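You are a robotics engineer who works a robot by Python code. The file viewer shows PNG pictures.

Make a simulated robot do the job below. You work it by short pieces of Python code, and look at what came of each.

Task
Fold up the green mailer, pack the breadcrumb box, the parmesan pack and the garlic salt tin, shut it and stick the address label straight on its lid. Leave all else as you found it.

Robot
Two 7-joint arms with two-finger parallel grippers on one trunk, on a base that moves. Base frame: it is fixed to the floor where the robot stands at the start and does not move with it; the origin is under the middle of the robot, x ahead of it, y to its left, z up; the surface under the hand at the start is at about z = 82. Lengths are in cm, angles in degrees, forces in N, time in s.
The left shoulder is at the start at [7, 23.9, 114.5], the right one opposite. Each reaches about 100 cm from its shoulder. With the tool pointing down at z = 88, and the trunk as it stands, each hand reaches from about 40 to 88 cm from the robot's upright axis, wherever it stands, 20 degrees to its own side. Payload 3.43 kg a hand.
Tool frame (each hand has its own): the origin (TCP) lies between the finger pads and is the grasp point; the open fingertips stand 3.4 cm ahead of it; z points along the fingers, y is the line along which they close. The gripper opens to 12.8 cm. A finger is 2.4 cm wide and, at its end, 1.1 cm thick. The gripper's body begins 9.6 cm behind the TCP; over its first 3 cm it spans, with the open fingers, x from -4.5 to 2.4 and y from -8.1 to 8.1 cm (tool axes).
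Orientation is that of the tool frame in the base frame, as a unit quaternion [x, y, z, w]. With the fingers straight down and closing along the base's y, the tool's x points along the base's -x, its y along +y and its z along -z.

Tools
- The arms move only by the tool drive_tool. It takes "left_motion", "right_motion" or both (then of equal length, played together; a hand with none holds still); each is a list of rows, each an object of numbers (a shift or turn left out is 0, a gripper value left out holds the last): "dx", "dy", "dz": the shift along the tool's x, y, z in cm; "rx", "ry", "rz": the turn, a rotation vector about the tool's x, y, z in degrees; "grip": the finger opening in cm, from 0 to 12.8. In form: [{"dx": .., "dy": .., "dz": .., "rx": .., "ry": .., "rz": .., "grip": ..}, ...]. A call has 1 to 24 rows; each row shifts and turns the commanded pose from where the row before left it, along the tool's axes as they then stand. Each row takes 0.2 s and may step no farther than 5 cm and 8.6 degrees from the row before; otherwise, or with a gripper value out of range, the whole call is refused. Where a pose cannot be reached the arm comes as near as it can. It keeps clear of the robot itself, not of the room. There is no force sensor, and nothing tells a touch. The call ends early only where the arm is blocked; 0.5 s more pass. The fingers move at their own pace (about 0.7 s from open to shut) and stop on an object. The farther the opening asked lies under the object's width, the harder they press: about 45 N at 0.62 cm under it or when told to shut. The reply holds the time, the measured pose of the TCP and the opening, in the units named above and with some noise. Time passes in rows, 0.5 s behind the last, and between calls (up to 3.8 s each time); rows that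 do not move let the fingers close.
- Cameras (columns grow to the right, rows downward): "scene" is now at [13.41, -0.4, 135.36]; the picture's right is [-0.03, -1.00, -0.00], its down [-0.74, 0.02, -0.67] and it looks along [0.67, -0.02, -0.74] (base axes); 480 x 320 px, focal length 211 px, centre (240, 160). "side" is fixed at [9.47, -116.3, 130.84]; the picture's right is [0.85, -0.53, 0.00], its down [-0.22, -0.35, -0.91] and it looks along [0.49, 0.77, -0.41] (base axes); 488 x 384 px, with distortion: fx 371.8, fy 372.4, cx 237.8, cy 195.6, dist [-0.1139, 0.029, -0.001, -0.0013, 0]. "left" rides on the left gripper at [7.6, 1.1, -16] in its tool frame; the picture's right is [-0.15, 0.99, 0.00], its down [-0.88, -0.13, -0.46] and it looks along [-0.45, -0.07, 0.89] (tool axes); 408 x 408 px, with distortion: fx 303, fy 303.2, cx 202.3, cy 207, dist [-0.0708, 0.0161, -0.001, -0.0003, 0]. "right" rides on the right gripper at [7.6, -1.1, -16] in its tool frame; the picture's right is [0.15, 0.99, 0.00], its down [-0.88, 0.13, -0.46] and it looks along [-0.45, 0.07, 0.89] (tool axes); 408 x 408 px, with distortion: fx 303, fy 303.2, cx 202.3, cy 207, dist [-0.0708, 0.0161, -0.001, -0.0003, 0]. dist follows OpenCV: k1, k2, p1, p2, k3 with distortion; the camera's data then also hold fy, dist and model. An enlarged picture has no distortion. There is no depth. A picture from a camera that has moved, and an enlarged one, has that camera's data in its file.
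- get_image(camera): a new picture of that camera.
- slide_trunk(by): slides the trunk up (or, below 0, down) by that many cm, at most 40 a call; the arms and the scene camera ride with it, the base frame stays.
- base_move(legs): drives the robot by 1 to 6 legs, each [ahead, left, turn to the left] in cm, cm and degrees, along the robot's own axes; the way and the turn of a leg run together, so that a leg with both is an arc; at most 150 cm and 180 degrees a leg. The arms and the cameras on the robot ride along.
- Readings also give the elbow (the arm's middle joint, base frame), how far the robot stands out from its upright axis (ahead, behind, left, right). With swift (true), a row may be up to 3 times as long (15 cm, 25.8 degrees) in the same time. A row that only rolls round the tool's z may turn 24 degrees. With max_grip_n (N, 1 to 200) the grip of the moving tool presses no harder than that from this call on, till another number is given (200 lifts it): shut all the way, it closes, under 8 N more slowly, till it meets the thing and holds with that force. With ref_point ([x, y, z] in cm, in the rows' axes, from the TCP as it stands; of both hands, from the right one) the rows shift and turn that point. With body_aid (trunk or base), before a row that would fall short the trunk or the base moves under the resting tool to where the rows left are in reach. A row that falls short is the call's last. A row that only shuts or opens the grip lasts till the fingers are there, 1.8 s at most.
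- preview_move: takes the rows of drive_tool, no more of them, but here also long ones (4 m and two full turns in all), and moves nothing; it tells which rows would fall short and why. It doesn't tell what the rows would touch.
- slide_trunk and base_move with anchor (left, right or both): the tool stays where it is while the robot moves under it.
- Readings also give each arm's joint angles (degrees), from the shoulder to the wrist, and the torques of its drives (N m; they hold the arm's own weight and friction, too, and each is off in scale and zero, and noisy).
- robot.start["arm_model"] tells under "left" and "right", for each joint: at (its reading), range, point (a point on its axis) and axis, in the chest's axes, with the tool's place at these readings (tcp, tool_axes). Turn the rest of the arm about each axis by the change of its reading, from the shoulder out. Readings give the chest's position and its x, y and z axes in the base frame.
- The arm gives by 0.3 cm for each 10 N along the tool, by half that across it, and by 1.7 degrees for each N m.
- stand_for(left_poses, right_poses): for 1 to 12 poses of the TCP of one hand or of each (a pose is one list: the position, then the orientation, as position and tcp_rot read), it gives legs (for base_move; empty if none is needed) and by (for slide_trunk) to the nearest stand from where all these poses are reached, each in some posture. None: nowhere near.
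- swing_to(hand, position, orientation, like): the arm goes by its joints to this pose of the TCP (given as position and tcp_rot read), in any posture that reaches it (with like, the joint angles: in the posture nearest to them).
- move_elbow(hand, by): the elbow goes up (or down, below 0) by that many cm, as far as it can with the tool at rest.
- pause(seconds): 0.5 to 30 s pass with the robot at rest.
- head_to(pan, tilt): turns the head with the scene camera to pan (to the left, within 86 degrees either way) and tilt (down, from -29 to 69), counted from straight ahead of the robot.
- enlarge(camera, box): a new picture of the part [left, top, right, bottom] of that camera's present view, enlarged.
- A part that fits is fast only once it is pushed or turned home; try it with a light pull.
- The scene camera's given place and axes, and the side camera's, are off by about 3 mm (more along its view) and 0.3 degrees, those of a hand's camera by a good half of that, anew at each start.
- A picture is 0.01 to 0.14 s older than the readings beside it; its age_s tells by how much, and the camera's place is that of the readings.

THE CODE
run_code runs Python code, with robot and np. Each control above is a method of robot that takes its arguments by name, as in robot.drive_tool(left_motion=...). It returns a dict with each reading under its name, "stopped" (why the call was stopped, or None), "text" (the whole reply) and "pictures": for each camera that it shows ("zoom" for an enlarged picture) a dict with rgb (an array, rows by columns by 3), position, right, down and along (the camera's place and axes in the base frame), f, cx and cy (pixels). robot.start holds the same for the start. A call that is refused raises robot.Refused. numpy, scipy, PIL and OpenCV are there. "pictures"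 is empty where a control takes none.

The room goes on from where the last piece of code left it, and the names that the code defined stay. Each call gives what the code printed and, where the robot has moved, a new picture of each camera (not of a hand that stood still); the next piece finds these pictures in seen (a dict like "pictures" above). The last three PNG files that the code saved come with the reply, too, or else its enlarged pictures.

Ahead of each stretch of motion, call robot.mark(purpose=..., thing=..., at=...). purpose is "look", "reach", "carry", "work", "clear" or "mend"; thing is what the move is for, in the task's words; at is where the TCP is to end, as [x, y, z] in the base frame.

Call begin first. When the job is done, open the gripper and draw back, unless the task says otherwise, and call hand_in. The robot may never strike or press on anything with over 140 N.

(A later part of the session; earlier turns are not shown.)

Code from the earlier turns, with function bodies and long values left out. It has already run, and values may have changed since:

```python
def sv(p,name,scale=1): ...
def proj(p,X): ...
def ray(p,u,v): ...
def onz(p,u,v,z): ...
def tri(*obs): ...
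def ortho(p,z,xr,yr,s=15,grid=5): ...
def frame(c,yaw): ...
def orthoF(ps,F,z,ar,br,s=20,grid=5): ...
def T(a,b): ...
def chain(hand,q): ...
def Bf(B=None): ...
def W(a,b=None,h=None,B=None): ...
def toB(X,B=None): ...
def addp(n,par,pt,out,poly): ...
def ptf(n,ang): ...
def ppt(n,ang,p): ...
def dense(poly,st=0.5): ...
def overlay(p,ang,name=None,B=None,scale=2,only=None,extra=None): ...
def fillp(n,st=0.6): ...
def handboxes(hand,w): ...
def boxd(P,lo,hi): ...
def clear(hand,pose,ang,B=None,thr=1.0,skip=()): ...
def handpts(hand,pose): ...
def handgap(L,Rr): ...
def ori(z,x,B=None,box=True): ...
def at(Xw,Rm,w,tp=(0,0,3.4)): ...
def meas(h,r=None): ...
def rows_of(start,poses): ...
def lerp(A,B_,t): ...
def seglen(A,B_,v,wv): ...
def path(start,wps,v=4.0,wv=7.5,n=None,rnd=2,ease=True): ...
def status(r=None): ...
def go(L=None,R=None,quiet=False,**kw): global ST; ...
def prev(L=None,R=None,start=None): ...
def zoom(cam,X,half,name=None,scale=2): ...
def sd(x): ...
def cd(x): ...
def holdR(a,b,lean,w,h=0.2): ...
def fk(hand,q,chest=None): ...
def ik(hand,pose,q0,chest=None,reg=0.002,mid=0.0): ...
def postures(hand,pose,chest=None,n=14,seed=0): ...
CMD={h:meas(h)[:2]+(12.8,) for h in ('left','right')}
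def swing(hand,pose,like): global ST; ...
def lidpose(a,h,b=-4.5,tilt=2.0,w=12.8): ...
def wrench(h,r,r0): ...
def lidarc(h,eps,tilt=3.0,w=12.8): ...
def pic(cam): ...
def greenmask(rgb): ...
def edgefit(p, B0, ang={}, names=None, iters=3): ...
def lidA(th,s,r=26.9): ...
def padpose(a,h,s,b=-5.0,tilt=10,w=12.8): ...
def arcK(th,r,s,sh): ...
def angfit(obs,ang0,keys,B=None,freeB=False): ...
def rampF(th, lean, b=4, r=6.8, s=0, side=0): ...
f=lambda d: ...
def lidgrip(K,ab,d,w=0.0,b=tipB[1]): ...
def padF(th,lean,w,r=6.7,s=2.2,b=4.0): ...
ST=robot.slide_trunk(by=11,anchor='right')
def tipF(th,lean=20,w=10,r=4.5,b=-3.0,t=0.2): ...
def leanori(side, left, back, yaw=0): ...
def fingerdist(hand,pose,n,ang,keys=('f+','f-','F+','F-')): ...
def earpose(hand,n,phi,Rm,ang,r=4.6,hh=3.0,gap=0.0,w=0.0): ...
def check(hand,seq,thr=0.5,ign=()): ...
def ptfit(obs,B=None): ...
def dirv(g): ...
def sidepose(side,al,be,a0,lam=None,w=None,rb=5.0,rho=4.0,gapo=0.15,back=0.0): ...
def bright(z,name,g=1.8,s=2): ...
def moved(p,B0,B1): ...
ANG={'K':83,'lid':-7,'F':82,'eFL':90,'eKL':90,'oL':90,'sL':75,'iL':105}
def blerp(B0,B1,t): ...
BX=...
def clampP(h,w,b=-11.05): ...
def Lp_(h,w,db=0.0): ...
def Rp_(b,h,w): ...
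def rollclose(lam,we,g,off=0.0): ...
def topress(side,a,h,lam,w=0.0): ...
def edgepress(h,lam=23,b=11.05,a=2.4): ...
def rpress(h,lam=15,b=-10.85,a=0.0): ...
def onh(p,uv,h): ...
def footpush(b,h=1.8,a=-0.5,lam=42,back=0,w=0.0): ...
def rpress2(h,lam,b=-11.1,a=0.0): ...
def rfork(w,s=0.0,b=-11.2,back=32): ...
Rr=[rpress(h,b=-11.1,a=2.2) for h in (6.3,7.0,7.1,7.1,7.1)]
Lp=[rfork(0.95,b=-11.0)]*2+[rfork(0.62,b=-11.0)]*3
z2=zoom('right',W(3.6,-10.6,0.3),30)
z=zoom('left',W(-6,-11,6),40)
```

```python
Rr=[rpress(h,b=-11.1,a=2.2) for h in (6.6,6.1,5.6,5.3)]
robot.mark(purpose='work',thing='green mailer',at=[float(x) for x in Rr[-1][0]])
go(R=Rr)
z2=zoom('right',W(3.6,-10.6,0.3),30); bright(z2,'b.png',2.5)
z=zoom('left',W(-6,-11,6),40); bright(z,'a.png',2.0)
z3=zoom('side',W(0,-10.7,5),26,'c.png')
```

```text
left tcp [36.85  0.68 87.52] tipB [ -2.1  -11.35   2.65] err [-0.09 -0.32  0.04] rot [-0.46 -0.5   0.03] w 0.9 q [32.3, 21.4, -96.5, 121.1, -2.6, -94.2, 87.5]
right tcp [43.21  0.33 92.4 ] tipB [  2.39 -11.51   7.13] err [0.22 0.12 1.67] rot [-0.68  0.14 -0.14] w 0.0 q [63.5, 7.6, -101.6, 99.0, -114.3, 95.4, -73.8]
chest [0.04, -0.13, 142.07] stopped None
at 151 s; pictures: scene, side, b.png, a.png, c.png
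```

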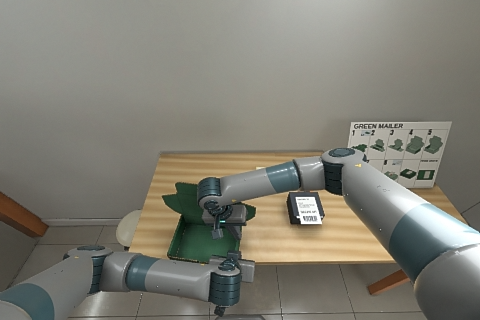

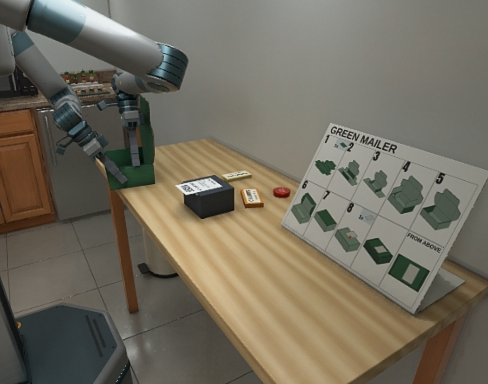

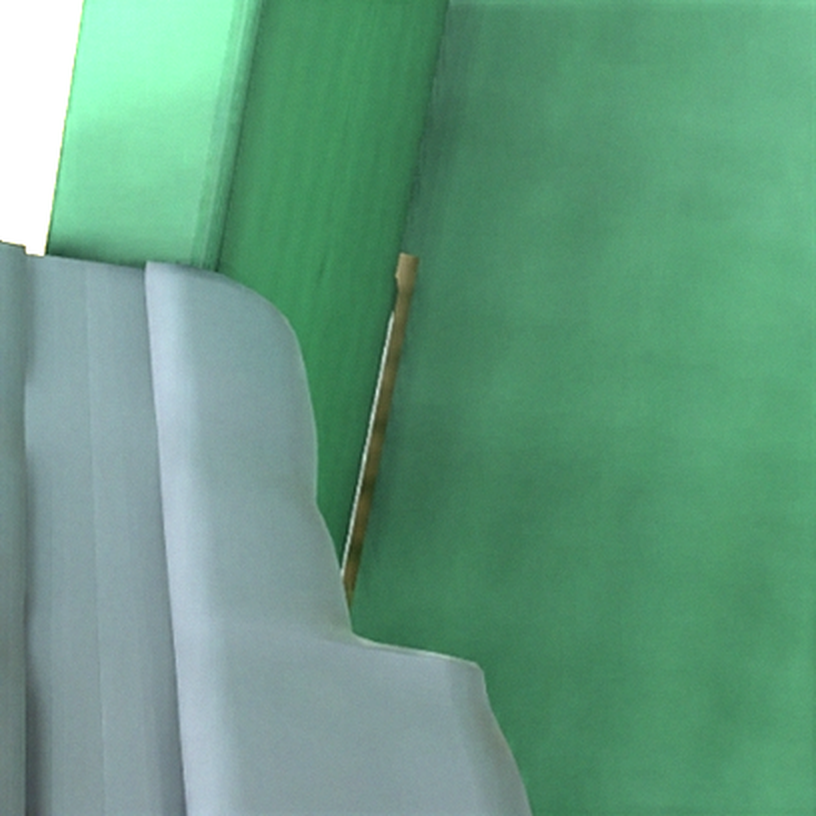

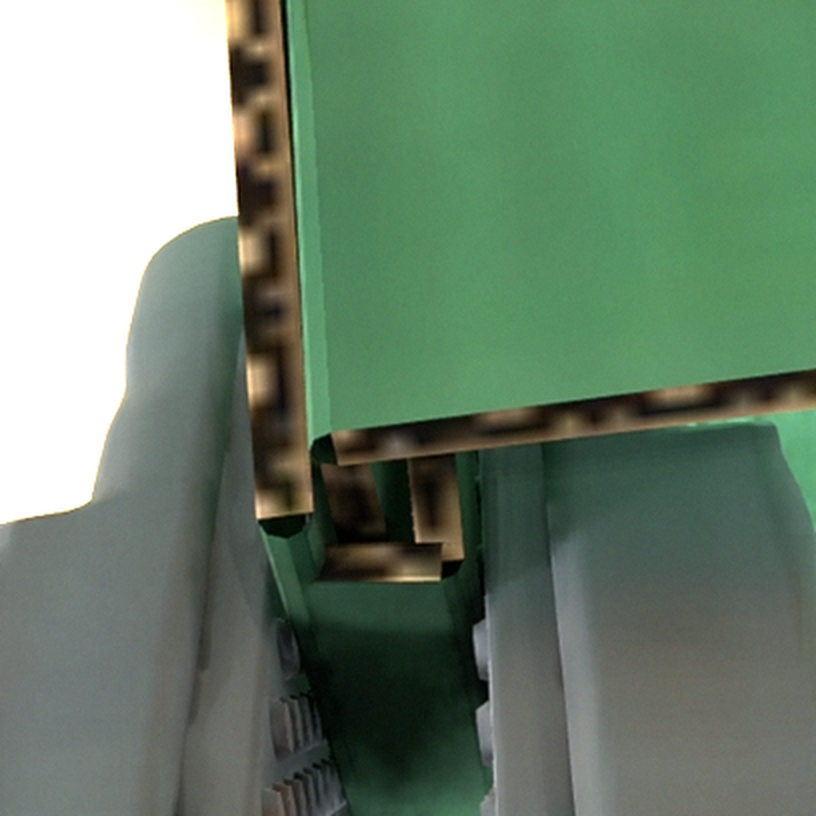

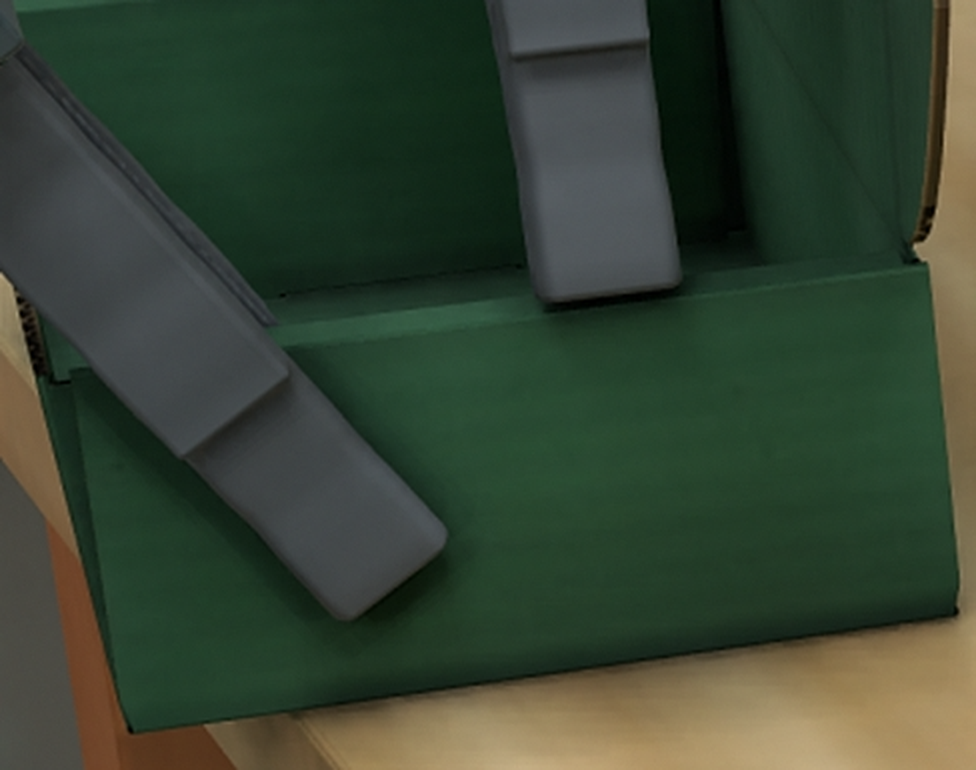

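```python
Lp=[rfork(1.1,b=-11.0)]
robot.mark(purpose='work',thing='green mailer',at=[float(x) for x in Lp[-1][0]])
go(L=Lp)
z2=zoom('right',W(3.6,-10.6,0.3),30); bright(z2,'b.png',2.5)
z=zoom('left',W(-6,-11,6),40); bright(z,'a.png',2.0)
z3=zoom('side',W(0,-10.7,5),26,'c.png')
```

```text
left tcp [37.02  0.66 87.47] tipB [ -1.95 -11.34   2.6 ] err [ 0.08 -0.34 -0.01] rot [-0.27 -0.26 -0.15] w 1.08 q [32.4, 21.4, -96.4, 121.1, -2.5, -94.2, 87.3]
right tcp [43.09  0.26 92.41] tipB [  2.28 -11.61   7.14] err [0.1  0.05 1.68] rot [-0.79  0.15 -0.13] w 0.0 q [63.5, 7.5, -101.7, 98.8, -114.2, 95.4, -73.8]
chest [0.04, -0.13, 142.02] stopped None
at 153 s; pictures: scene, side, b.png, a.png, c.png
```

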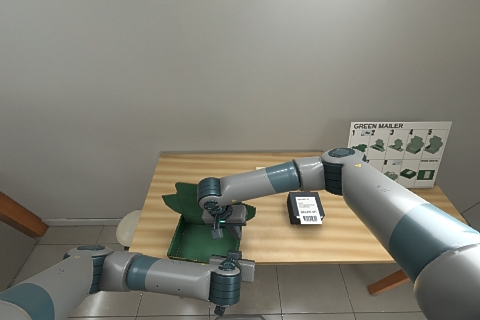

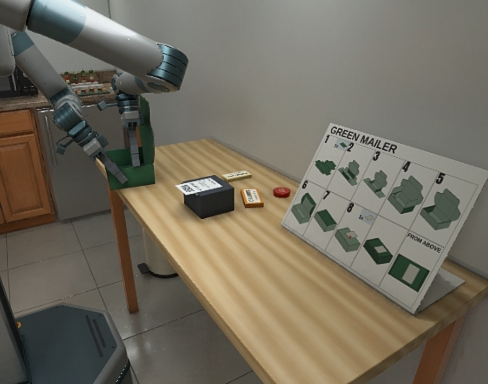

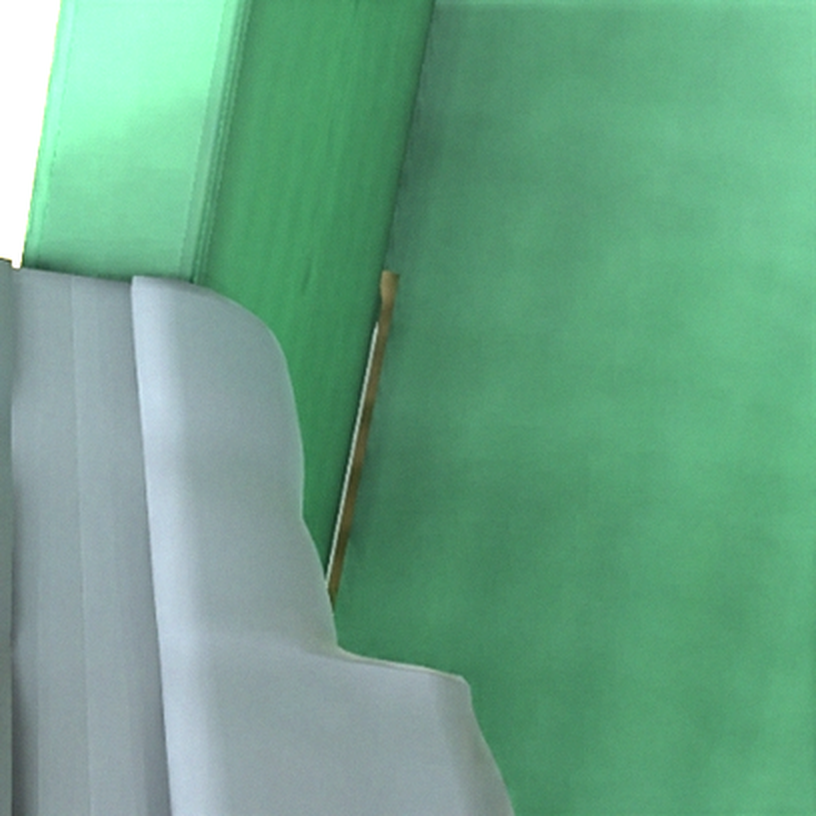

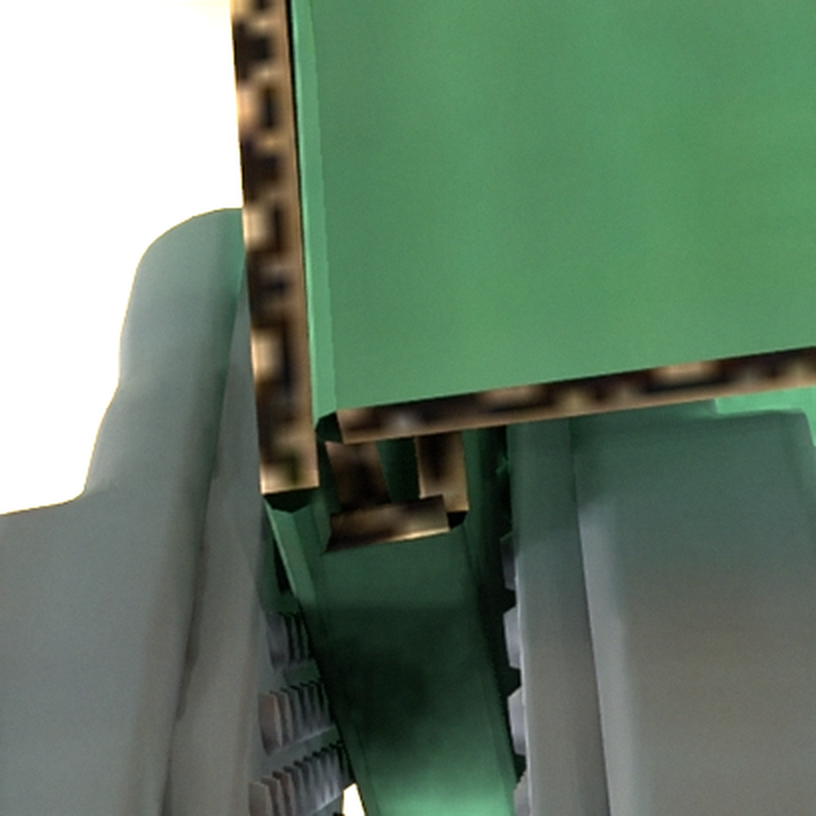

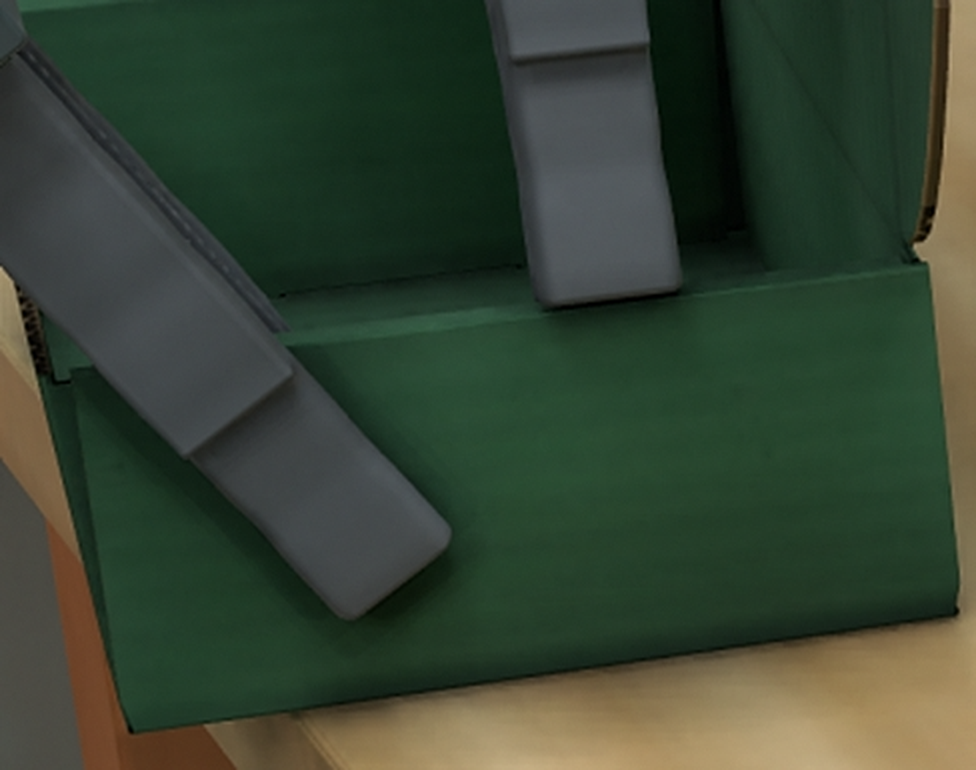

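```python
ANG.update(sR=93,iR=87)
def pframe(n,ang,B=None):
    Rm,t=ptf(n,ang); return Bf(B)[1]@Rm
def wingpose(side,ang,w,lam=16,r=9.6,d=3.9,back=0.0,B=None,cam=1):
    n='wL' if side>0 else 'wR'; Rp=pframe(n,ang,B)
    er=Rp@np.array([1,0,0.]); ed=Rp@np.array([0,side,0.])
    z=-er*cd(lam)-ed*sd(lam); Rm=ori(z,cam*ed,box=False)
    X=W(ppt(n,ang,[14.3+r,side*(10.5+d),0.1]),B=B)-z*back
    return at(X,Rm,w)
def tuckpose(ang,w,s=3.0,b=0.0,back=0.0,B=None,cam=-1):
    Rp=pframe('tuck',ang,B); z=-Rp[:,0]; Rm=ori(z,cam*Rp[:,1],box=False)
    return at(W(ppt('tuck',ang,[28.85+s,b,0.1]),B=B)-z*back,Rm,w)
def follow(hand,poses,q0,chest,mid=0.05,verbose=False):
    q=np.array(q0,float); ms=[];es=[];qs=[]
    for p in poses:
        q,e,m=ik(hand,p,q,chest,mid=mid); ms.append(m);es.append(e);qs.append(q)
    return max(es),min(ms),qs
qL=ST['left_joint angles']; qR=ST['right_joint angles']
for bx in (54,60):
  for cz in (118,128,140):
    B=dict(x=bx,y=7,yaw=0); ch=[0.3,0.1,cz]
    for hand,side,q0 in (('left',1,qL),('right',-1,qR)):
      for cam in (1,-1):
        seq=[wingpose(side,dict(ANG,tuck=53,wL=t,wR=t),0,B=B,cam=cam) for t in (0,24,48,72,95)]+[wingpose(side,dict(ANG,tuck=53,wL=95,wR=95,lid=t),0,B=B,cam=cam) for t in (18,36,55)]
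        e,m,qs=follow(hand,seq[::-1],q0,ch)
        print(bx,cz,hand,cam,round(e,2),round(m),qs[-1].round(0),qs[3].round(0),qs[0].round(0))
```

```text
54 118 left 1 4.07 0 [ 87.  45. -76.  97. 101. -91. -37.] [ 91.  39. -80. 118.  82. -98.  83.] [  44.   38.  -88.  144.  -28. -107.   86.]
54 118 left -1 14.23 0 [ 133.   32. -147.  125.   82.  -31. -172.] [100.  39. -91. 118.  85. -90. -96.] [  63.   35. -110.  144.  -21. -115.  -77.]
54 118 right 1 11.09 0 [ 104.   32. -100.  115.  -90.   69. -172.] [ 114.   19. -109.  110.  -86.   74.  -86.] [ 104.  -14. -141.  140. -144.  115.   -7.]
54 118 right -1 43.78 0 [ 164.  -23. -145.  133. -164.    7. -172.] [ 157.  -22. -147.  133. -142.   13. -172.] [ 111.  -23. -147.  142. -139.  107. -172.]
54 128 left 1 0.48 0 [ 71.  44. -67.  97.  90. -91. -39.] [  66.   36.  -64.  119.   64. -106.   77.] [ 35.  42. -91. 139. -35. -98.  91.]
54 128 left -1 11.72 0 [ 121.   32. -147.  120.   75.  -29. -172.] [ 93.  39. -99. 119.  74. -82. -93.] [  69.   31. -132.  139.  -22. -115.  -57.]
54 128 right 1 8.89 0 [ 122.   16. -147.  115.  -93.   20. -172.] [ 105.   17. -114.  111.  -98.   69.  -80.] [  90.  -12. -147.  129. -155.  115.  -12.]
54 128 right -1 44.74 0 [ 154.  -23. -147.  134. -164.   14. -172.] [ 141.  -21. -147.  133. -140.   28. -172.] [  97.  -23. -147.  133. -137.  113. -172.]
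54 140 left 1 0.0 13 [ 65.  44. -76.  93.  85. -77. -44.] [ 59.  37. -74. 115.  53. -94.  76.] [ 31.  40. -97. 121. -43. -88. 105.]
54 140 left -1 9.54 0 [ 107.   32. -147.  112.   67.  -25. -172.] [  93.   34. -119.  115.   64.  -64.  -86.] [  66.   20. -147.  121.  -19. -112.  -36.]
54 140 right 1 6.82 0 [ 108.   15. -147.  106. -100.   19. -172.] [  93.   15. -119.  107. -111.   65.  -76.] [  72.   -8. -147.  113. -164.  115.  -21.]
54 140 right -1 47.24 0 [ 144.  -23. -147.  135. -164.   22. -172.] [ 120.  -16. -147.  129. -141.   45. -172.] [  82.  -20. -147.  121. -140.  115. -172.]
60 118 left 1 0.0 0 [  81.   37.  -64.   82.   93. -100.  -44.] [  77.   32.  -60.  107.   71. -111.   70.] [  48.   41.  -81.  144.  -17. -101.   85.]
60 118 left -1 16.24 0 [ 130.   30. -147.  117.   81.  -29. -172.] [ 116.   33. -115.  107.   94.  -71. -104.] [ 101.   19. -147.  144.    4. -109.  -31.]
60 118 right 1 13.73 0 [ 120.   24. -128.  111.  -90.   41. -172.] [102.  19. -97.  99. -93.  85. -95.] [  93.    6. -128.  134. -163.  115.  -38.]
60 118 right -1 46.05 0 [ 161.  -23. -147.  126. -164.    3. -172.] [ 149.  -15. -147.  130. -144.   22. -172.] [ 118.  -23. -147.  137. -138.   96. -172.]
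60 128 left 1 0.0 8 [ 74.  38. -67.  83.  89. -91. -47.] [  69.   34.  -65.  108.   63. -103.   70.] [ 40.  42. -88. 133. -28. -91.  93.]
60 128 left -1 13.87 0 [ 119.   30. -147.  113.   74.  -27. -172.] [ 105.   33. -117.  108.   83.  -66.  -99.] [  86.   20. -147.  133.   -7. -109.  -35.]
60 128 right 1 11.37 0 [ 120.   15. -147.  108.  -94.   19. -172.] [ 101.   17. -111.  100.  -96.   71.  -91.] [  89.   -4. -144.  124. -164.  110.  -24.]
60 128 right -1 47.15 0 [ 153.  -23. -147.  129. -164.   12. -172.] [ 135.  -14. -147.  129. -143.   33. -172.] [ 103.  -23. -147.  129. -137.  103. -172.]
60 140 left 1 0.0 20 [ 68.  37. -75.  78.  86. -79. -52.] [ 63.  34. -75. 103.  55. -89.  70.] [ 35.  39. -94. 115. -37. -82. 105.]
60 140 left -1 11.79 0 [ 106.   29. -147.  104.   67.  -23. -172.] [  95.   30. -121.  103.   71.  -59.  -95.] [  72.   19. -147.  115.  -14. -103.  -33.]
60 140 right 1 9.46 0 [ 106.   14. -147.  100. -101.   18. -172.] [  93.   14. -119.   96. -105.   62.  -87.] [  76.   -7. -147.  107. -164.  105.  -23.]
60 140 right -1 49.78 0 [ 144.  -23. -147.  131. -164.   20. -172.] [ 115.   -9. -147.  123. -147.   45. -172.] [  86.  -17. -147.  118. -144.  109. -172.]
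at 153 s; pictures: none, as the robot has not moved
```

```python
B=dict(x=59,y=5,yaw=0)
for cz in (130,141):
  ch=[0.3,0.1,cz]
  for cam in (1,-1):
    seq=[wingpose(-1,dict(ANG,tuck=53,wL=t,wR=t),0,B=B,cam=cam) for t in (0,24,48,72,95)]+[wingpose(-1,dict(ANG,tuck=53,wL=95,wR=95,lid=t),0,B=B,cam=cam) for t in (14,28,42,55)]
    print('cz',cz,'cam',cam)
    for q,m,e in postures('right',seq[0],ch,n=12):
        e_,m_,qs=follow('right',seq,q,ch,mid=0.1); print('      ->',round(e_,2),round(m_),qs[4].round(0),qs[-1].round(0),fk('right',qs[-1],ch)[2][3].round(0))
for cz in (120,126,132):
  ch=[0.3,0.1,cz]
  for nm,X,yaw in (('crumbs',(69.2,-30.1,85.6),64),('parm',(75.2,-11.9,85.6),-3),('tin',(79.8,-31.7,85.6),90),('tin',(79.8,-31.7,85.6),0)):
    Rm=ori([0,0,-1],[-cd(yaw),-sd(yaw),0],box=False)
    for q0 in (qR,[50,35,-80,80,55,-90,60]):
        q,e,m=ik('right',(np.array(X),Rm,0),q0,ch,mid=0.05); print(cz,nm,yaw,q.round(0),round(e,2),round(m))
```

```text
cz 130 cam 1
   [ 86.  30. -93.  85. -81.  74. 143.] margin 29 elbow [ 45. -42. 128.]
   [ 83.  30. -87.  85.  95. -77. -37.] margin 38 elbow [ 45. -42. 126.]
   [ 71.  28. -67.  85.  83. -90. -37.] margin 25 elbow [ 45. -41. 119.]
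      -> 13.08 0 [ 112.   13. -130.  103.   90.  -53.   92.] [  66.   17. -121.  124.  -13. -112.  120.] [ 44. -34. 111.]
      -> 0.0 6 [ 86.  23. -93. 103.  72. -86.  87.] [  57.   21. -110.  124.  -20. -109.  108.] [ 41. -36. 107.]
      -> 0.0 7 [ 81.  23. -86. 103.  68. -91.  85.] [  54.   22. -108.  124.  -22. -108.  106.] [ 40. -37. 106.]
cz 130 cam -1
   [ 76.  29. -76.  85. -91.  84. -36.] margin 31 elbow [ 45. -42. 122.]
   [ 86.  30. -93.  85. -81.  73. -37.] margin 42 elbow [ 45. -42. 128.]
   [ 104.   25. -124.   85.  122.  -54.  135.] margin 23 elbow [ 46. -39. 138.]
   [ 67.  26. -60.  85.  79. -95. 142.] margin 20 elbow [ 44. -40. 116.]
      -> 0.64 0 [  85.   23.  -92.  103. -109.   87.   86.] [  87.   -4. -147.  124. -164.  111.  160.] [ 49. -19. 125.]
      -> 0.64 0 [  90.   22.  -98.  103. -106.   82.   88.] [  87.   -4. -147.  124. -164.  111.  160.] [ 49. -19. 125.]
      -> 20.57 0 [ 111.   21. -147.   95.  164.  -16.  172.] [  2.   9. -46. 124. 137.  70.  52.] [ 11. -28.  88.]
      -> 7.76 0 [  31.  -23.   -2.  106.  -26. -115.  172.] [-18. -23. -12. 126. -15. -39. 172.] [-2. -6. 92.]
cz 141 cam 1
   [ 74.  28. -89.  80. -91.  70. 139.] margin 33 elbow [ 45. -41. 130.]
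   [ 70.  28. -82.  80.  85. -74. -41.] margin 41 elbow [ 44. -41. 128.]
      -> 16.81 0 [  25.   -7.    2.  102. -164.  110.  172.] [ -20.  -23.   -2.  107. -164.   15.  146.] [ -3.  -7. 103.]
      -> 0.0 20 [ 67.  22. -84.  98.  55. -89.  81.] [ 37.  23. -98. 108. -36. -92. 104.] [ 31. -38. 108.]
cz 141 cam -1
   [ 74.  28. -90.  80. -90.  69. -41.] margin 46 elbow [ 45. -41. 131.]
   [  89.   25. -116.   80.  108.  -53.  136.] margin 31 elbow [ 47. -39. 139.]
   [ 64.  27. -72.  80.  79. -81. 138.] margin 34 elbow [ 43. -40. 125.]
   [  50.   18.  -42.   80.   58. -100.  131.] margin 15 elbow [ 40. -35. 116.]
      -> 3.94 0 [  73.   22.  -92.   98. -121.   83.   84.] [  75.   -5. -147.  108. -164.  107.  157.] [ 47. -18. 128.]
      -> 18.83 0 [  99.   20. -147.   92.  164.   -4.  172.] [ -1.  12. -48. 108. 128.  58.  69.] [  9. -30.  99.]
      -> 5.34 0 [  26.  -23.    1.  102.  -24. -113.  172.] [-19. -23.  -6. 109. -12. -21. 172.] [ -3.  -7. 103.]
      -> 5.34 0 [  26.  -23.    1.  102.  -24. -113.  172.] [-19. -23.  -6. 109. -12. -21. 172.] [ -3.  -7. 103.]
120 crumbs 64 [ 111.   29. -147.   99.  -91.   42. -172.] 8.47 0
120 crumbs 64 [ 70.  39. -73.  79.  75. -91. -26.] 0.0 24
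120 parm -3 [  79.   16.  -86.   59. -100.   86. -134.] 0.0 29
120 parm -3 [ 72.  15. -70.  59.  68. -94.  44.] 0.0 21
120 tin 90 [ 106.   28. -147.   94. -118.   34. -172.] 17.8 0
120 tin 90 [ 76.  24. -73.  42.  73. -88. -74.] 0.0 27
120 tin 0 [  79.   25.  -84.   42.  -97.   84. -163.] 0.0 9
120 tin 0 [ 75.  23. -68.  42.  69. -90.  16.] 0.0 25
126 crumbs 64 [ 104.   28. -147.   94.  -94.   39. -172.] 7.81 0
126 crumbs 64 [ 66.  38. -75.  76.  72. -86. -28.] 0.0 29
126 parm -3 [  75.   14.  -87.   55. -101.   81. -136.] 0.0 34
126 parm -3 [ 68.  13. -71.  55.  66. -88.  41.] 0.0 27
126 tin 90 [ 100.   27. -147.   89. -121.   31. -172.] 16.93 0
126 tin 90 [ 72.  21. -73.  35.  72. -83. -77.] 0.0 32
126 tin 0 [  75.   21.  -84.   35.  -98.   79. -166.] 0.0 6
126 tin 0 [ 71.  21. -69.  35.  68. -84.  12.] 0.0 31
132 crumbs 64 [  98.   27. -147.   89.  -96.   36. -172.] 7.39 0
132 crumbs 64 [ 63.  36. -76.  71.  70. -80. -30.] 0.0 35
132 parm -3 [  71.   12.  -88.   48. -103.   76. -140.] 0.0 32
132 parm -3 [ 65.  11. -72.  48.  64. -83.  38.] 0.0 32
132 tin 90 [  94.   26. -147.   83. -123.   28. -172.] 16.26 0
132 tin 90 [ 70.  14. -71.  19.  70. -76. -86.] 0.01 17
132 tin 0 [  73.   17.  -92.   24.  -91.   72. -172.] 0.27 0
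132 tin 0 [ 69.  14. -68.  19.  68. -77.   4.] 0.01 17
at 153 s; pictures: none, as the robot has not moved
```

```python
qRn=[60,30,-85,90,70,-85,-35]; qLn=[68,37,-75,78,86,-79,-52]
for B in (dict(x=55,y=10,yaw=10),dict(x=58,y=10,yaw=10),dict(x=58,y=10,yaw=0),dict(x=60,y=12,yaw=12),dict(x=60,y=12,yaw=18)):
  Rm=ori([0,0,-1],[-cd(-3),-sd(-3),0],box=False)
  print(B,'parm',clear('right',(np.array([75.2,-11.9,85.6]),Rm,7.0),ANG,B=B,thr=6))
  for cz in (131,141):
    ch=[0.3,0.1,cz]
    for hand,side,q0 in (('left',1,qLn),('right',-1,qRn)):
        seq=[wingpose(side,dict(ANG,tuck=53,wL=t,wR=t),0,B=B) for t in (0,24,48,72,95)]+[wingpose(side,dict(ANG,tuck=53,wL=95,wR=95,lid=t),0,B=B) for t in (14,28,42,54)]
        e,m,qs=follow(hand,seq,q0,ch,mid=0.1)
        print('  ',cz,hand,round(e,2),round(m),qs[0].round(0),qs[4].round(0),qs[-1].round(0))
```

```text
{'x': 55, 'y': 10, 'yaw': 10} parm [('wR', 'cam', 5.83)]
   131 left 0.0 2 [ 72.  52. -74. 102.  90. -81. -32.] [ 78.  43. -84. 120.  67. -93.  91.] [  41.   38. -101.  135.  -33. -111.  102.]
   131 right 0.0 14 [ 75.  22. -75.  82.  87. -86. -42.] [ 80.  17. -87. 103.  67. -90.  81.] [  51.   22. -107.  125.  -25. -100.  100.]
   141 left 0.0 13 [ 63.  50. -76.  97.  83. -74. -36.] [ 60.  41. -77. 116.  53. -92.  86.] [ 25.  37. -89. 119. -42. -95. 103.]
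   141 right 0.0 24 [ 67.  20. -77.  78.  81. -80. -46.] [ 65.  16. -82.  99.  53. -91.  75.] [ 35.  23. -97. 111. -37. -84.  98.]
{'x': 58, 'y': 10, 'yaw': 10} parm [('wR', 'F+', 5.85), ('wR', 'body', 4.36), ('wR', 'neck', 4.6), ('wR', 'cam', 5.98), ('wR', 'wrist', 5.4)]
   131 left 0.0 7 [ 73.  49. -74.  95.  90. -82. -36.] [ 78.  41. -84. 115.  67. -92.  87.] [  44.   38. -100.  132.  -29. -107.  104.]
   131 right 0.0 18 [ 76.  19. -75.  74.  87. -87. -47.] [ 80.  16. -87.  97.  67. -89.  76.] [  52.   22. -104.  122.  -23.  -95.   99.]
   141 left 0.0 17 [ 64.  47. -75.  91.  84. -74. -39.] [ 62.  40. -77. 110.  54. -90.  83.] [ 28.  37. -89. 117. -39. -93. 104.]
   141 right 0.0 26 [ 68.  18. -76.  69.  82. -80. -52.] [ 66.  15. -81.  93.  54. -89.  70.] [ 36.  23. -94. 108. -35. -80.  98.]
{'x': 58, 'y': 10, 'yaw': 0} parm [('wR', 'cam', 4.21)]
   131 left 0.0 7 [ 75.  44. -75.  87.  92. -85. -49.] [ 78.  41. -83. 112.  68. -89.  75.] [ 41.  46. -93. 132. -30. -89.  99.]
   131 right 0.0 3 [ 74.  24. -75.  85.  85. -85. -32.] [ 81.  16. -88. 101.  68. -91.  89.] [  58.   13. -112.  120.  -16. -112.  111.]
   141 left 0.0 18 [ 66.  42. -76.  82.  87. -77. -53.] [ 62.  39. -77. 107.  55. -87.  71.] [ 26.  43. -84. 117. -40. -76. 101.]
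   141 right 0.0 16 [ 66.  23. -76.  80.  79. -78. -36.] [ 66.  15. -82.  96.  53. -92.  83.] [  38.   16. -100.  106.  -33.  -96.  103.]
{'x': 60, 'y': 12, 'yaw': 12} parm [('wR', 'F+', 5.16), ('wR', 'body', 3.15), ('wR', 'neck', 5.78)]
   131 left 0.0 9 [ 73.  49. -74.  92.  91. -82. -38.] [ 78.  43. -83. 112.  67. -91.  85.] [  45.   40.  -98.  130.  -27. -106.  105.]
   131 right 0.0 23 [ 77.  14. -74.  65.  87. -87. -53.] [ 80.  13. -86.  91.  68. -87.  71.] [  52.   21. -101.  118.  -21.  -90.   98.]
   141 left 0.0 19 [ 64.  47. -75.  87.  85. -74. -41.] [ 62.  41. -77. 107.  55. -89.  81.] [ 29.  38. -87. 116. -37. -92. 105.]
   141 right 0.0 28 [ 69.  12. -76.  59.  83. -81. -58.] [ 67.  11. -81.  86.  54. -87.  66.] [ 37.  21. -93. 104. -34. -76.  96.]
{'x': 60, 'y': 12, 'yaw': 18} parm [('wR', 'F+', 5.61), ('wR', 'body', 3.75)]
   131 left 0.0 0 [ 72.  52. -74.  97.  89. -81. -29.] [ 78.  43. -84. 113.  67. -93.  93.] [  46.   35.  -99.  129.  -25. -115.  107.]
   131 right 0.0 23 [ 78.  10. -74.  57.  88. -89. -62.] [ 80.  12. -85.  89.  68. -86.  63.] [ 50.  25. -96. 118. -22. -79.  92.]
   141 left 0.0 12 [ 63.  50. -74.  93.  83. -73. -33.] [ 62.  41. -77. 109.  54. -91.  88.] [  30.   34.  -90.  114.  -36. -101.  107.]
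   141 right 0.0 30 [ 71.   7. -75.  50.  83. -82. -68.] [ 67.  11. -80.  84.  55. -85.  58.] [ 35.  24. -87. 104. -34. -65.  92.]
at 153 s; pictures: none, as the robot has not moved
```

```python
Rr=[rpress(h,b=-11.1,a=2.2) for h in (6.3,7.4,8.6,9.4,9.6)]
Lp=[rfork(1.1,b=-11.0)]*3+[rfork(3.6,b=-11.0)]*2
robot.mark(purpose='clear',thing='green mailer',at=[float(x) for x in Rr[-1][0]])
go(L=Lp,R=Rr)
z2=zoom('right',W(0.5,-10.6,0.3),75); bright(z2,'b.png',2.0)
z=zoom('left',W(-6,-11,6),60); bright(z,'a.png',2.0)
z3=zoom('side',W(0,0,4),34,'c.png')
```

```text
left tcp [37.04  0.66 87.43] tipB [ -1.93 -11.35   2.56] err [ 0.1  -0.34 -0.05] rot [-0.49 -0.24 -0.21] w 3.62 q [32.2, 21.4, -96.5, 121.4, -2.7, -94.5, 87.3]
right tcp [43.1   0.14 95.01] tipB [  2.31 -11.68   9.73] err [ 0.11 -0.07 -0.02] rot [ 0.01  0.08 -0.13] w 0.0 q [65.5, 8.4, -100.3, 102.9, -112.3, 97.2, -71.6]
chest [0.46, 0.03, 141.89] stopped None
at 155 s; pictures: scene, right, left, side, b.png, a.png, c.png
```

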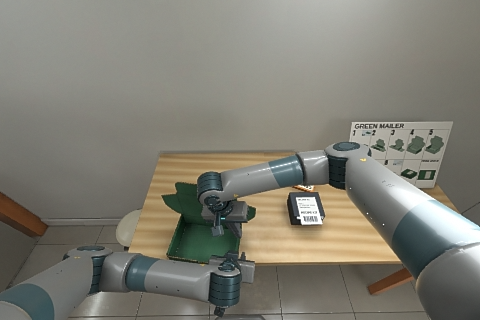

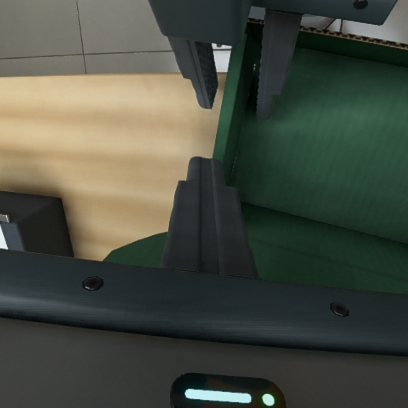

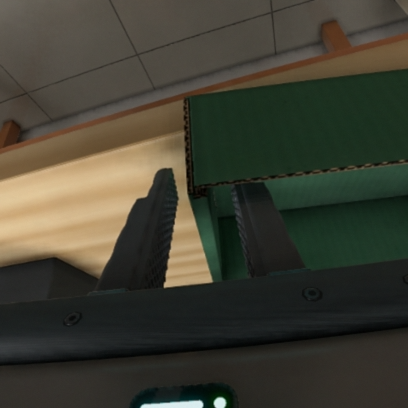

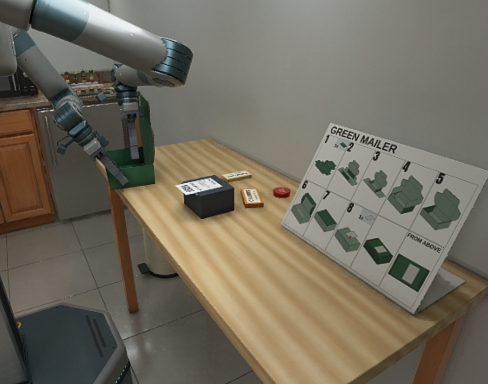

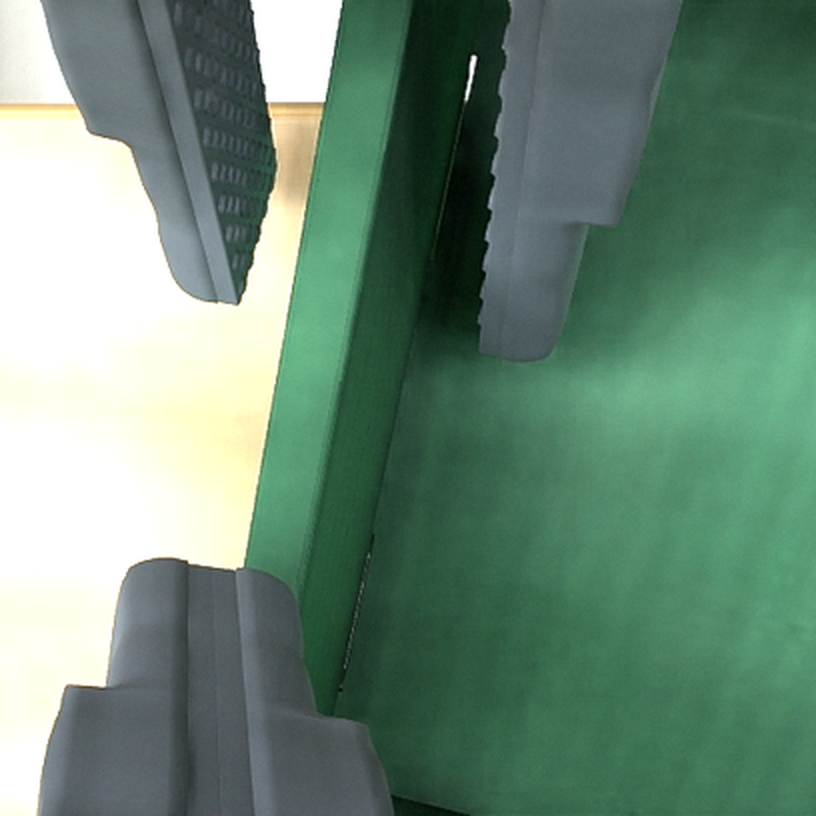

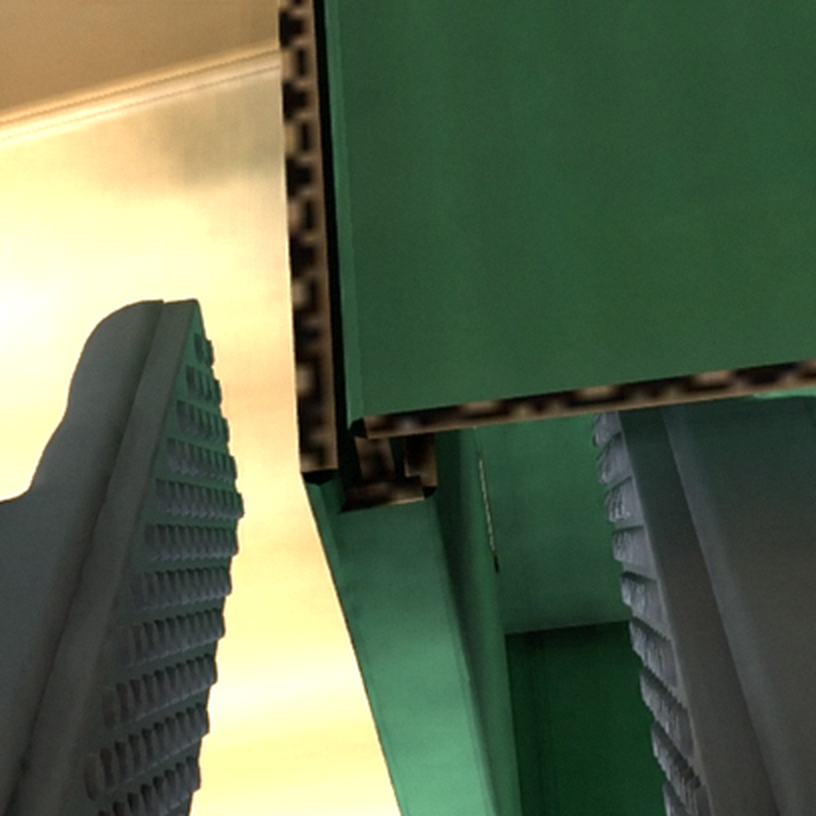

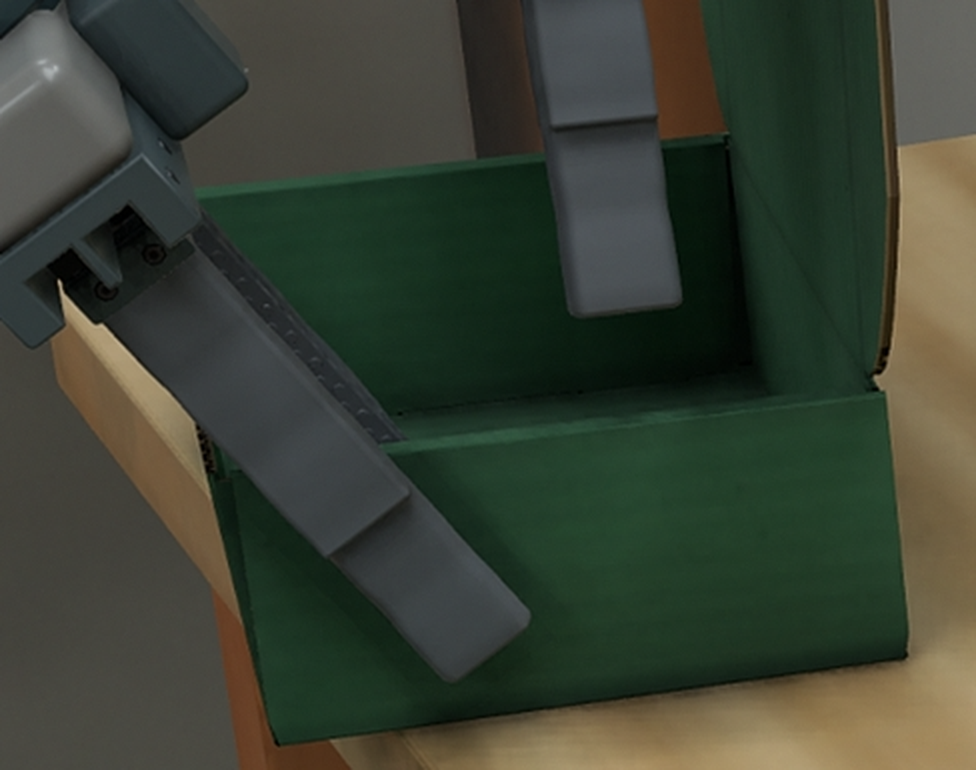

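```python
B0=dict(BX); B1=dict(x=59.0,y=10.7,yaw=6.0)
def fpush(a,h,b=0.0,w=11.0,back=25,B=None):
    Rm=ori([sd(back),0,-cd(back)],[-1,0,0],B=B); return at(W(a,b,h,B=B),Rm,w,(-1.2,0,3.4))
La=path(CMD['left'],[rfork(3.6,7.5,b=-11.0),fpush(-10.5,9.5,b=-4,w=7),fpush(-9.6,3.6),fpush(-8.3,3.2)],v=4.0)
Rs=(np.array([43.0,-17.0,104.0]),ori([0,0,-1],[-1,0,0],box=False),4.0)
Ra=path(CMD['right'],[rpress(13,b=-12,a=2.0),Rs],v=4.0,n=len(La))
for l,r_ in zip(La,Ra): print(toB(l[0]+l[1][:,2]*3.4).round(1),round(l[2],1),clear('left',l,ANG,thr=1.0),clear('right',r_,ANG,thr=1.5),np.round(handgap(l,r_)[0],1))
# the push: an arc along the box's own heading
def arcB(t):
    n=200; ts=(np.arange(n)+.5)/n*t; yw=B0['yaw']+(B1['yaw']-B0['yaw'])*ts
    return dict(x=B0['x']+16.4*t*np.mean(np.cos(np.radians(yw))),y=B0['y']+16.4*t*np.mean(np.sin(np.radians(yw))),yaw=B0['yaw']+(B1['yaw']-B0['yaw'])*t)
ts=np.cumsum([0,.4,.8,1,1,1,1,1,1,.8,.4]); ts/=ts[-1]
Lpush=[fpush(-7.55,3.2,B=arcB(t)) for t in ts]
print(arcB(1.0))
r=prev(L=La+Lpush,R=Ra)
```

```text
[ -3.1 -11.    4.2] 3.6 [] [('tuck', 'body', 1.4)] 3.8
[ -5.2 -10.7   7.3] 3.7 [('F', 'f+', 0.97), ('oR', 'f-', 0.87), ('sR', 'f-', 0.87)] [('tuck', 'body', 1.25)] 5.6
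[-7.9 -8.7  8.9] 4.7 [] [('tuck', 'body', 1.0)] 7.8
[-10.2  -5.6   8.7] 6.3 [] [] 11.8
[-11.2  -2.6   6.8] 8.4 [] [] 17.4
[-10.6  -0.5   3.8] 10.5 [] [] 21.6
[-9.4 -0.   2.7] 11.0 [('F', 'f+', 0.64), ('F', 'f-', 0.64)] [] 22.8
{'x': np.float64(59.00029646790953), 'y': np.float64(10.630202948117528), 'yaw': 6.0}
every row is in reach
at 155 s; pictures: scene, side
```

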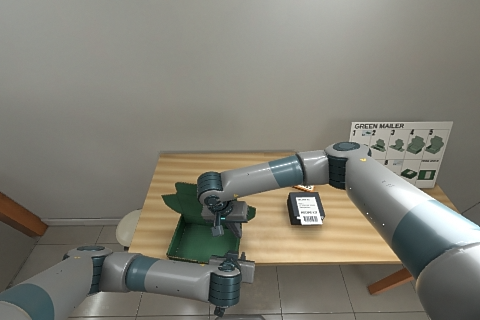

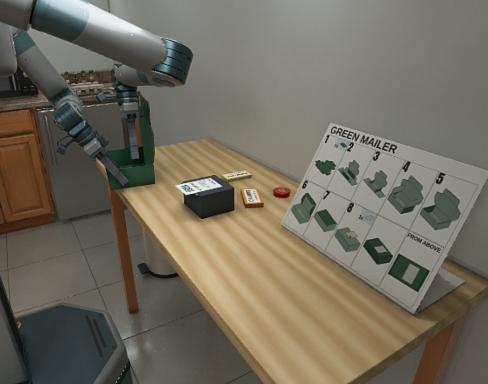

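```python
La=path(CMD['left'],[rfork(3.6,9.0,b=-11.0),fpush(-10.5,10.3,b=-4,w=7),fpush(-9.6,3.6),fpush(-8.3,3.2)],v=4.0)
Ra=path(CMD['right'],[rpress(13,b=-12.5,a=1.4),Rs],v=4.0,n=len(La))
print([(clear('left',l,ANG,thr=0.9),clear('right',r_,ANG,thr=1.2)) for l,r_ in zip(La,Ra)])
robot.mark(purpose='reach',thing='green mailer',at=[float(x) for x in La[-1][0]])
ok=go(L=La,R=Ra,quiet=True)
if ok:
    robot.mark(purpose='work',thing='green mailer',at=[float(x) for x in Lpush[-1][0]])
    go(L=Lpush)
BX.update({k:float(v) for k,v in arcB(1.0).items()})
ps=zoom('side',W(0,0,10),55); pc=zoom('scene',W(0,0,10),55)
overlay(ps,ANG,'a.png'); overlay(pc,ANG,'b.png')
```

```text
[([], []), ([], []), ([], []), ([], []), ([], []), ([], []), ([], []), ([('F', 'f+', 0.64), ('F', 'f-', 0.64)], [])]
left tcp [49.03  9.27 87.76] tipB [ 8.   -0.4   2.69] err [ 0.05 -0.31 -0.01] rot [-0.02 -0.34 -0.02] w 10.99 q [39.8, 28.4, -84.5, 113.3, 16.8, -88.9, 89.3]
right tcp [ 43.14 -17.48 104.04] tipB [  5.35 -28.16  18.64] err [ 0.14 -0.48  0.04] rot [ 0.    0.23 -0.23] w 4.0 q [72.1, 42.9, -94.5, 130.3, -110.8, 85.9, -91.2]
chest [0.49, -0.04, 141.89] stopped None
at 161 s; pictures: scene, right, left, side, a.png, b.png
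```

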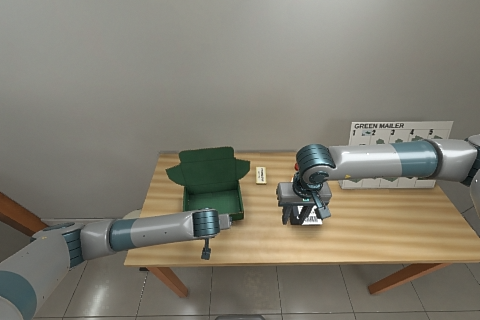

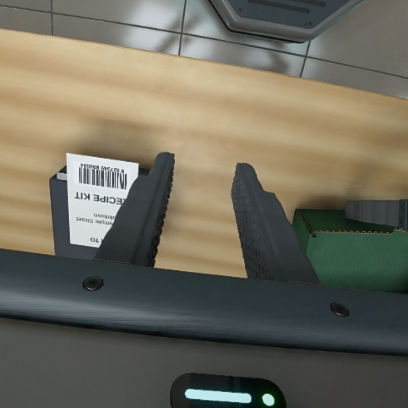

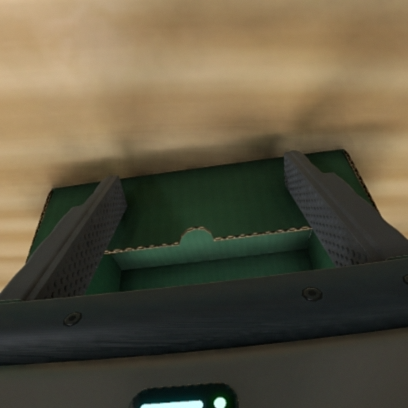

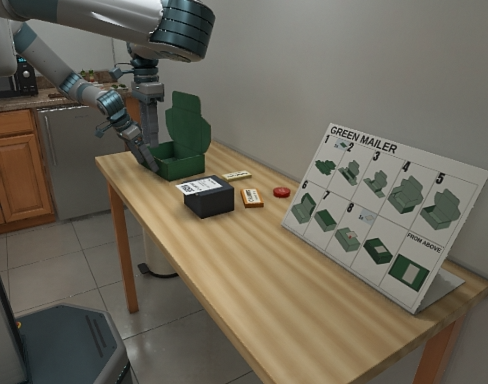

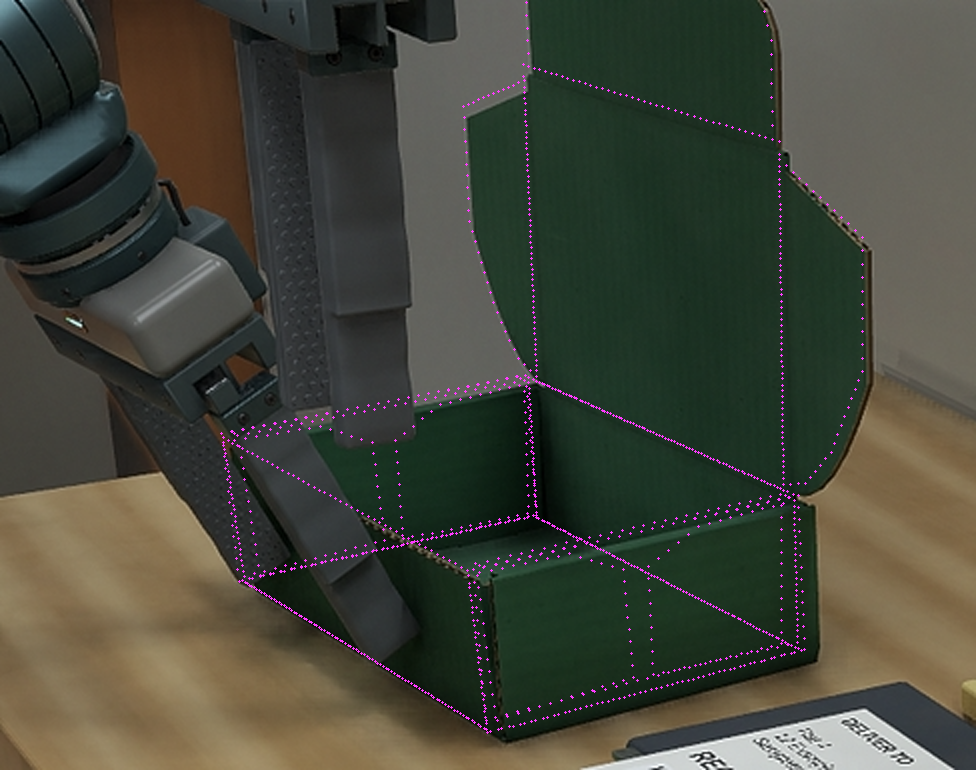

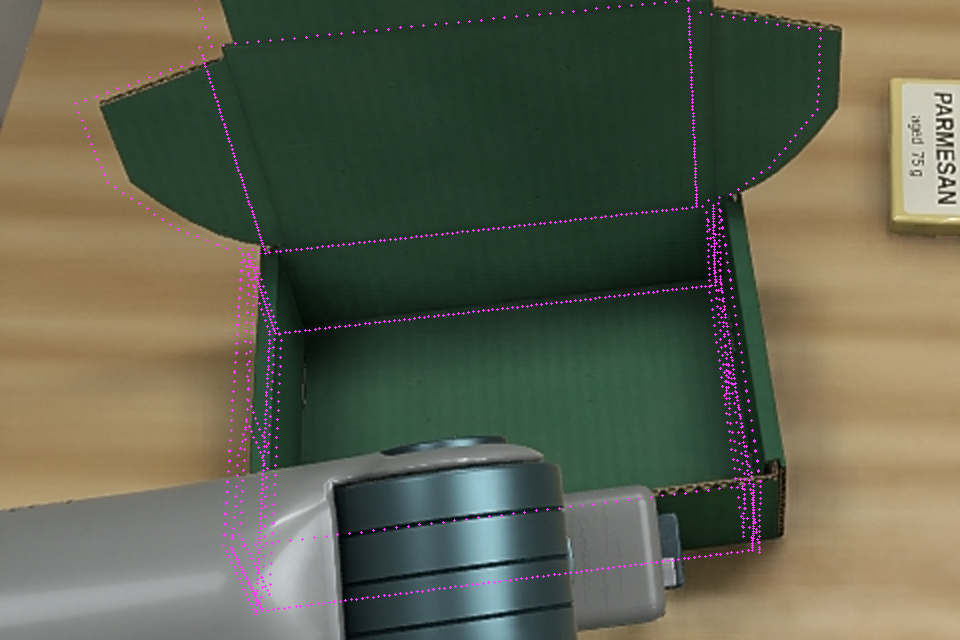

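```python
pl=robot.get_image(camera='left')['pictures']['left']
zl=zoom('left',W(-7.5,0,2),170); overlay(zl,ANG,'a.png',only=['F','oL','oR'])
Rcr=ori([0,0,-1],[-cd(64),-sd(64),0],box=False)
Pcr=(np.array([68.0,-29.0,104.0]),Rcr,8.5)
qT,e,m=ik('right',Pcr,[63,36,-76,75,70,-85,-30],mid=0.05); print(qT.round(0),e,m)
q0=np.array(ST['right_joint angles'])
for t in np.linspace(0,1,11):
    q=q0+(qT-q0)*t; p,Rm,pts,_=fk('right',q); pose=(p,Rm,4.0); HP=handpts('right',pose)
    print(round(t,1),p.round(0),'elbow',pts[3].round(0),'lowest',HP[:,2].min().round(0),'ymin/max',HP[:,1].min().round(0),HP[:,1].max().round(0),'xmax',HP[:,0].max().round(0),clear('right',pose,ANG,thr=6)[:2])
```

```text
[ 68.  39. -74.  81.  73. -89. -24.] 0.00015086559148475405 26.284913720410955
0.0 [ 43. -17. 104.] elbow [ 39. -51. 131.] lowest 101.0 ymin/max -24.0 -10.0 xmax 48.0 []
0.1 [ 40. -10. 106.] elbow [ 39. -50. 131.] lowest 102.0 ymin/max -25.0 -5.0 xmax 53.0 []
0.2 [ 41.  -2. 111.] elbow [ 39. -50. 131.] lowest 107.0 ymin/max -26.0 2.0 xmax 57.0 []
0.3 [ 47.   3. 118.] elbow [ 39. -50. 131.] lowest 115.0 ymin/max -26.0 7.0 xmax 59.0 []
0.4 [ 57.   4. 124.] elbow [ 39. -50. 131.] lowest 120.0 ymin/max -26.0 8.0 xmax 63.0 []
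0.5 [ 68.   1. 126.] elbow [ 40. -49. 130.] lowest 119.0 ymin/max -28.0 5.0 xmax 72.0 []
0.6 [ 77.  -6. 124.] elbow [ 40. -49. 130.] lowest 118.0 ymin/max -31.0 -2.0 xmax 81.0 []
0.7 [ 82. -15. 119.] elbow [ 40. -49. 130.] lowest 115.0 ymin/max -32.0 -11.0 xmax 86.0 []
0.8 [ 82. -22. 112.] elbow [ 40. -49. 130.] lowest 107.0 ymin/max -35.0 -18.0 xmax 86.0 []
0.9 [ 76. -27. 106.] elbow [ 40. -49. 130.] lowest 102.0 ymin/max -38.0 -21.0 xmax 81.0 []
1.0 [ 68. -29. 104.] elbow [ 40. -48. 129.] lowest 101.0 ymin/max -40.0 -22.0 xmax 76.0 []
at 161 s; pictures: a.png
```

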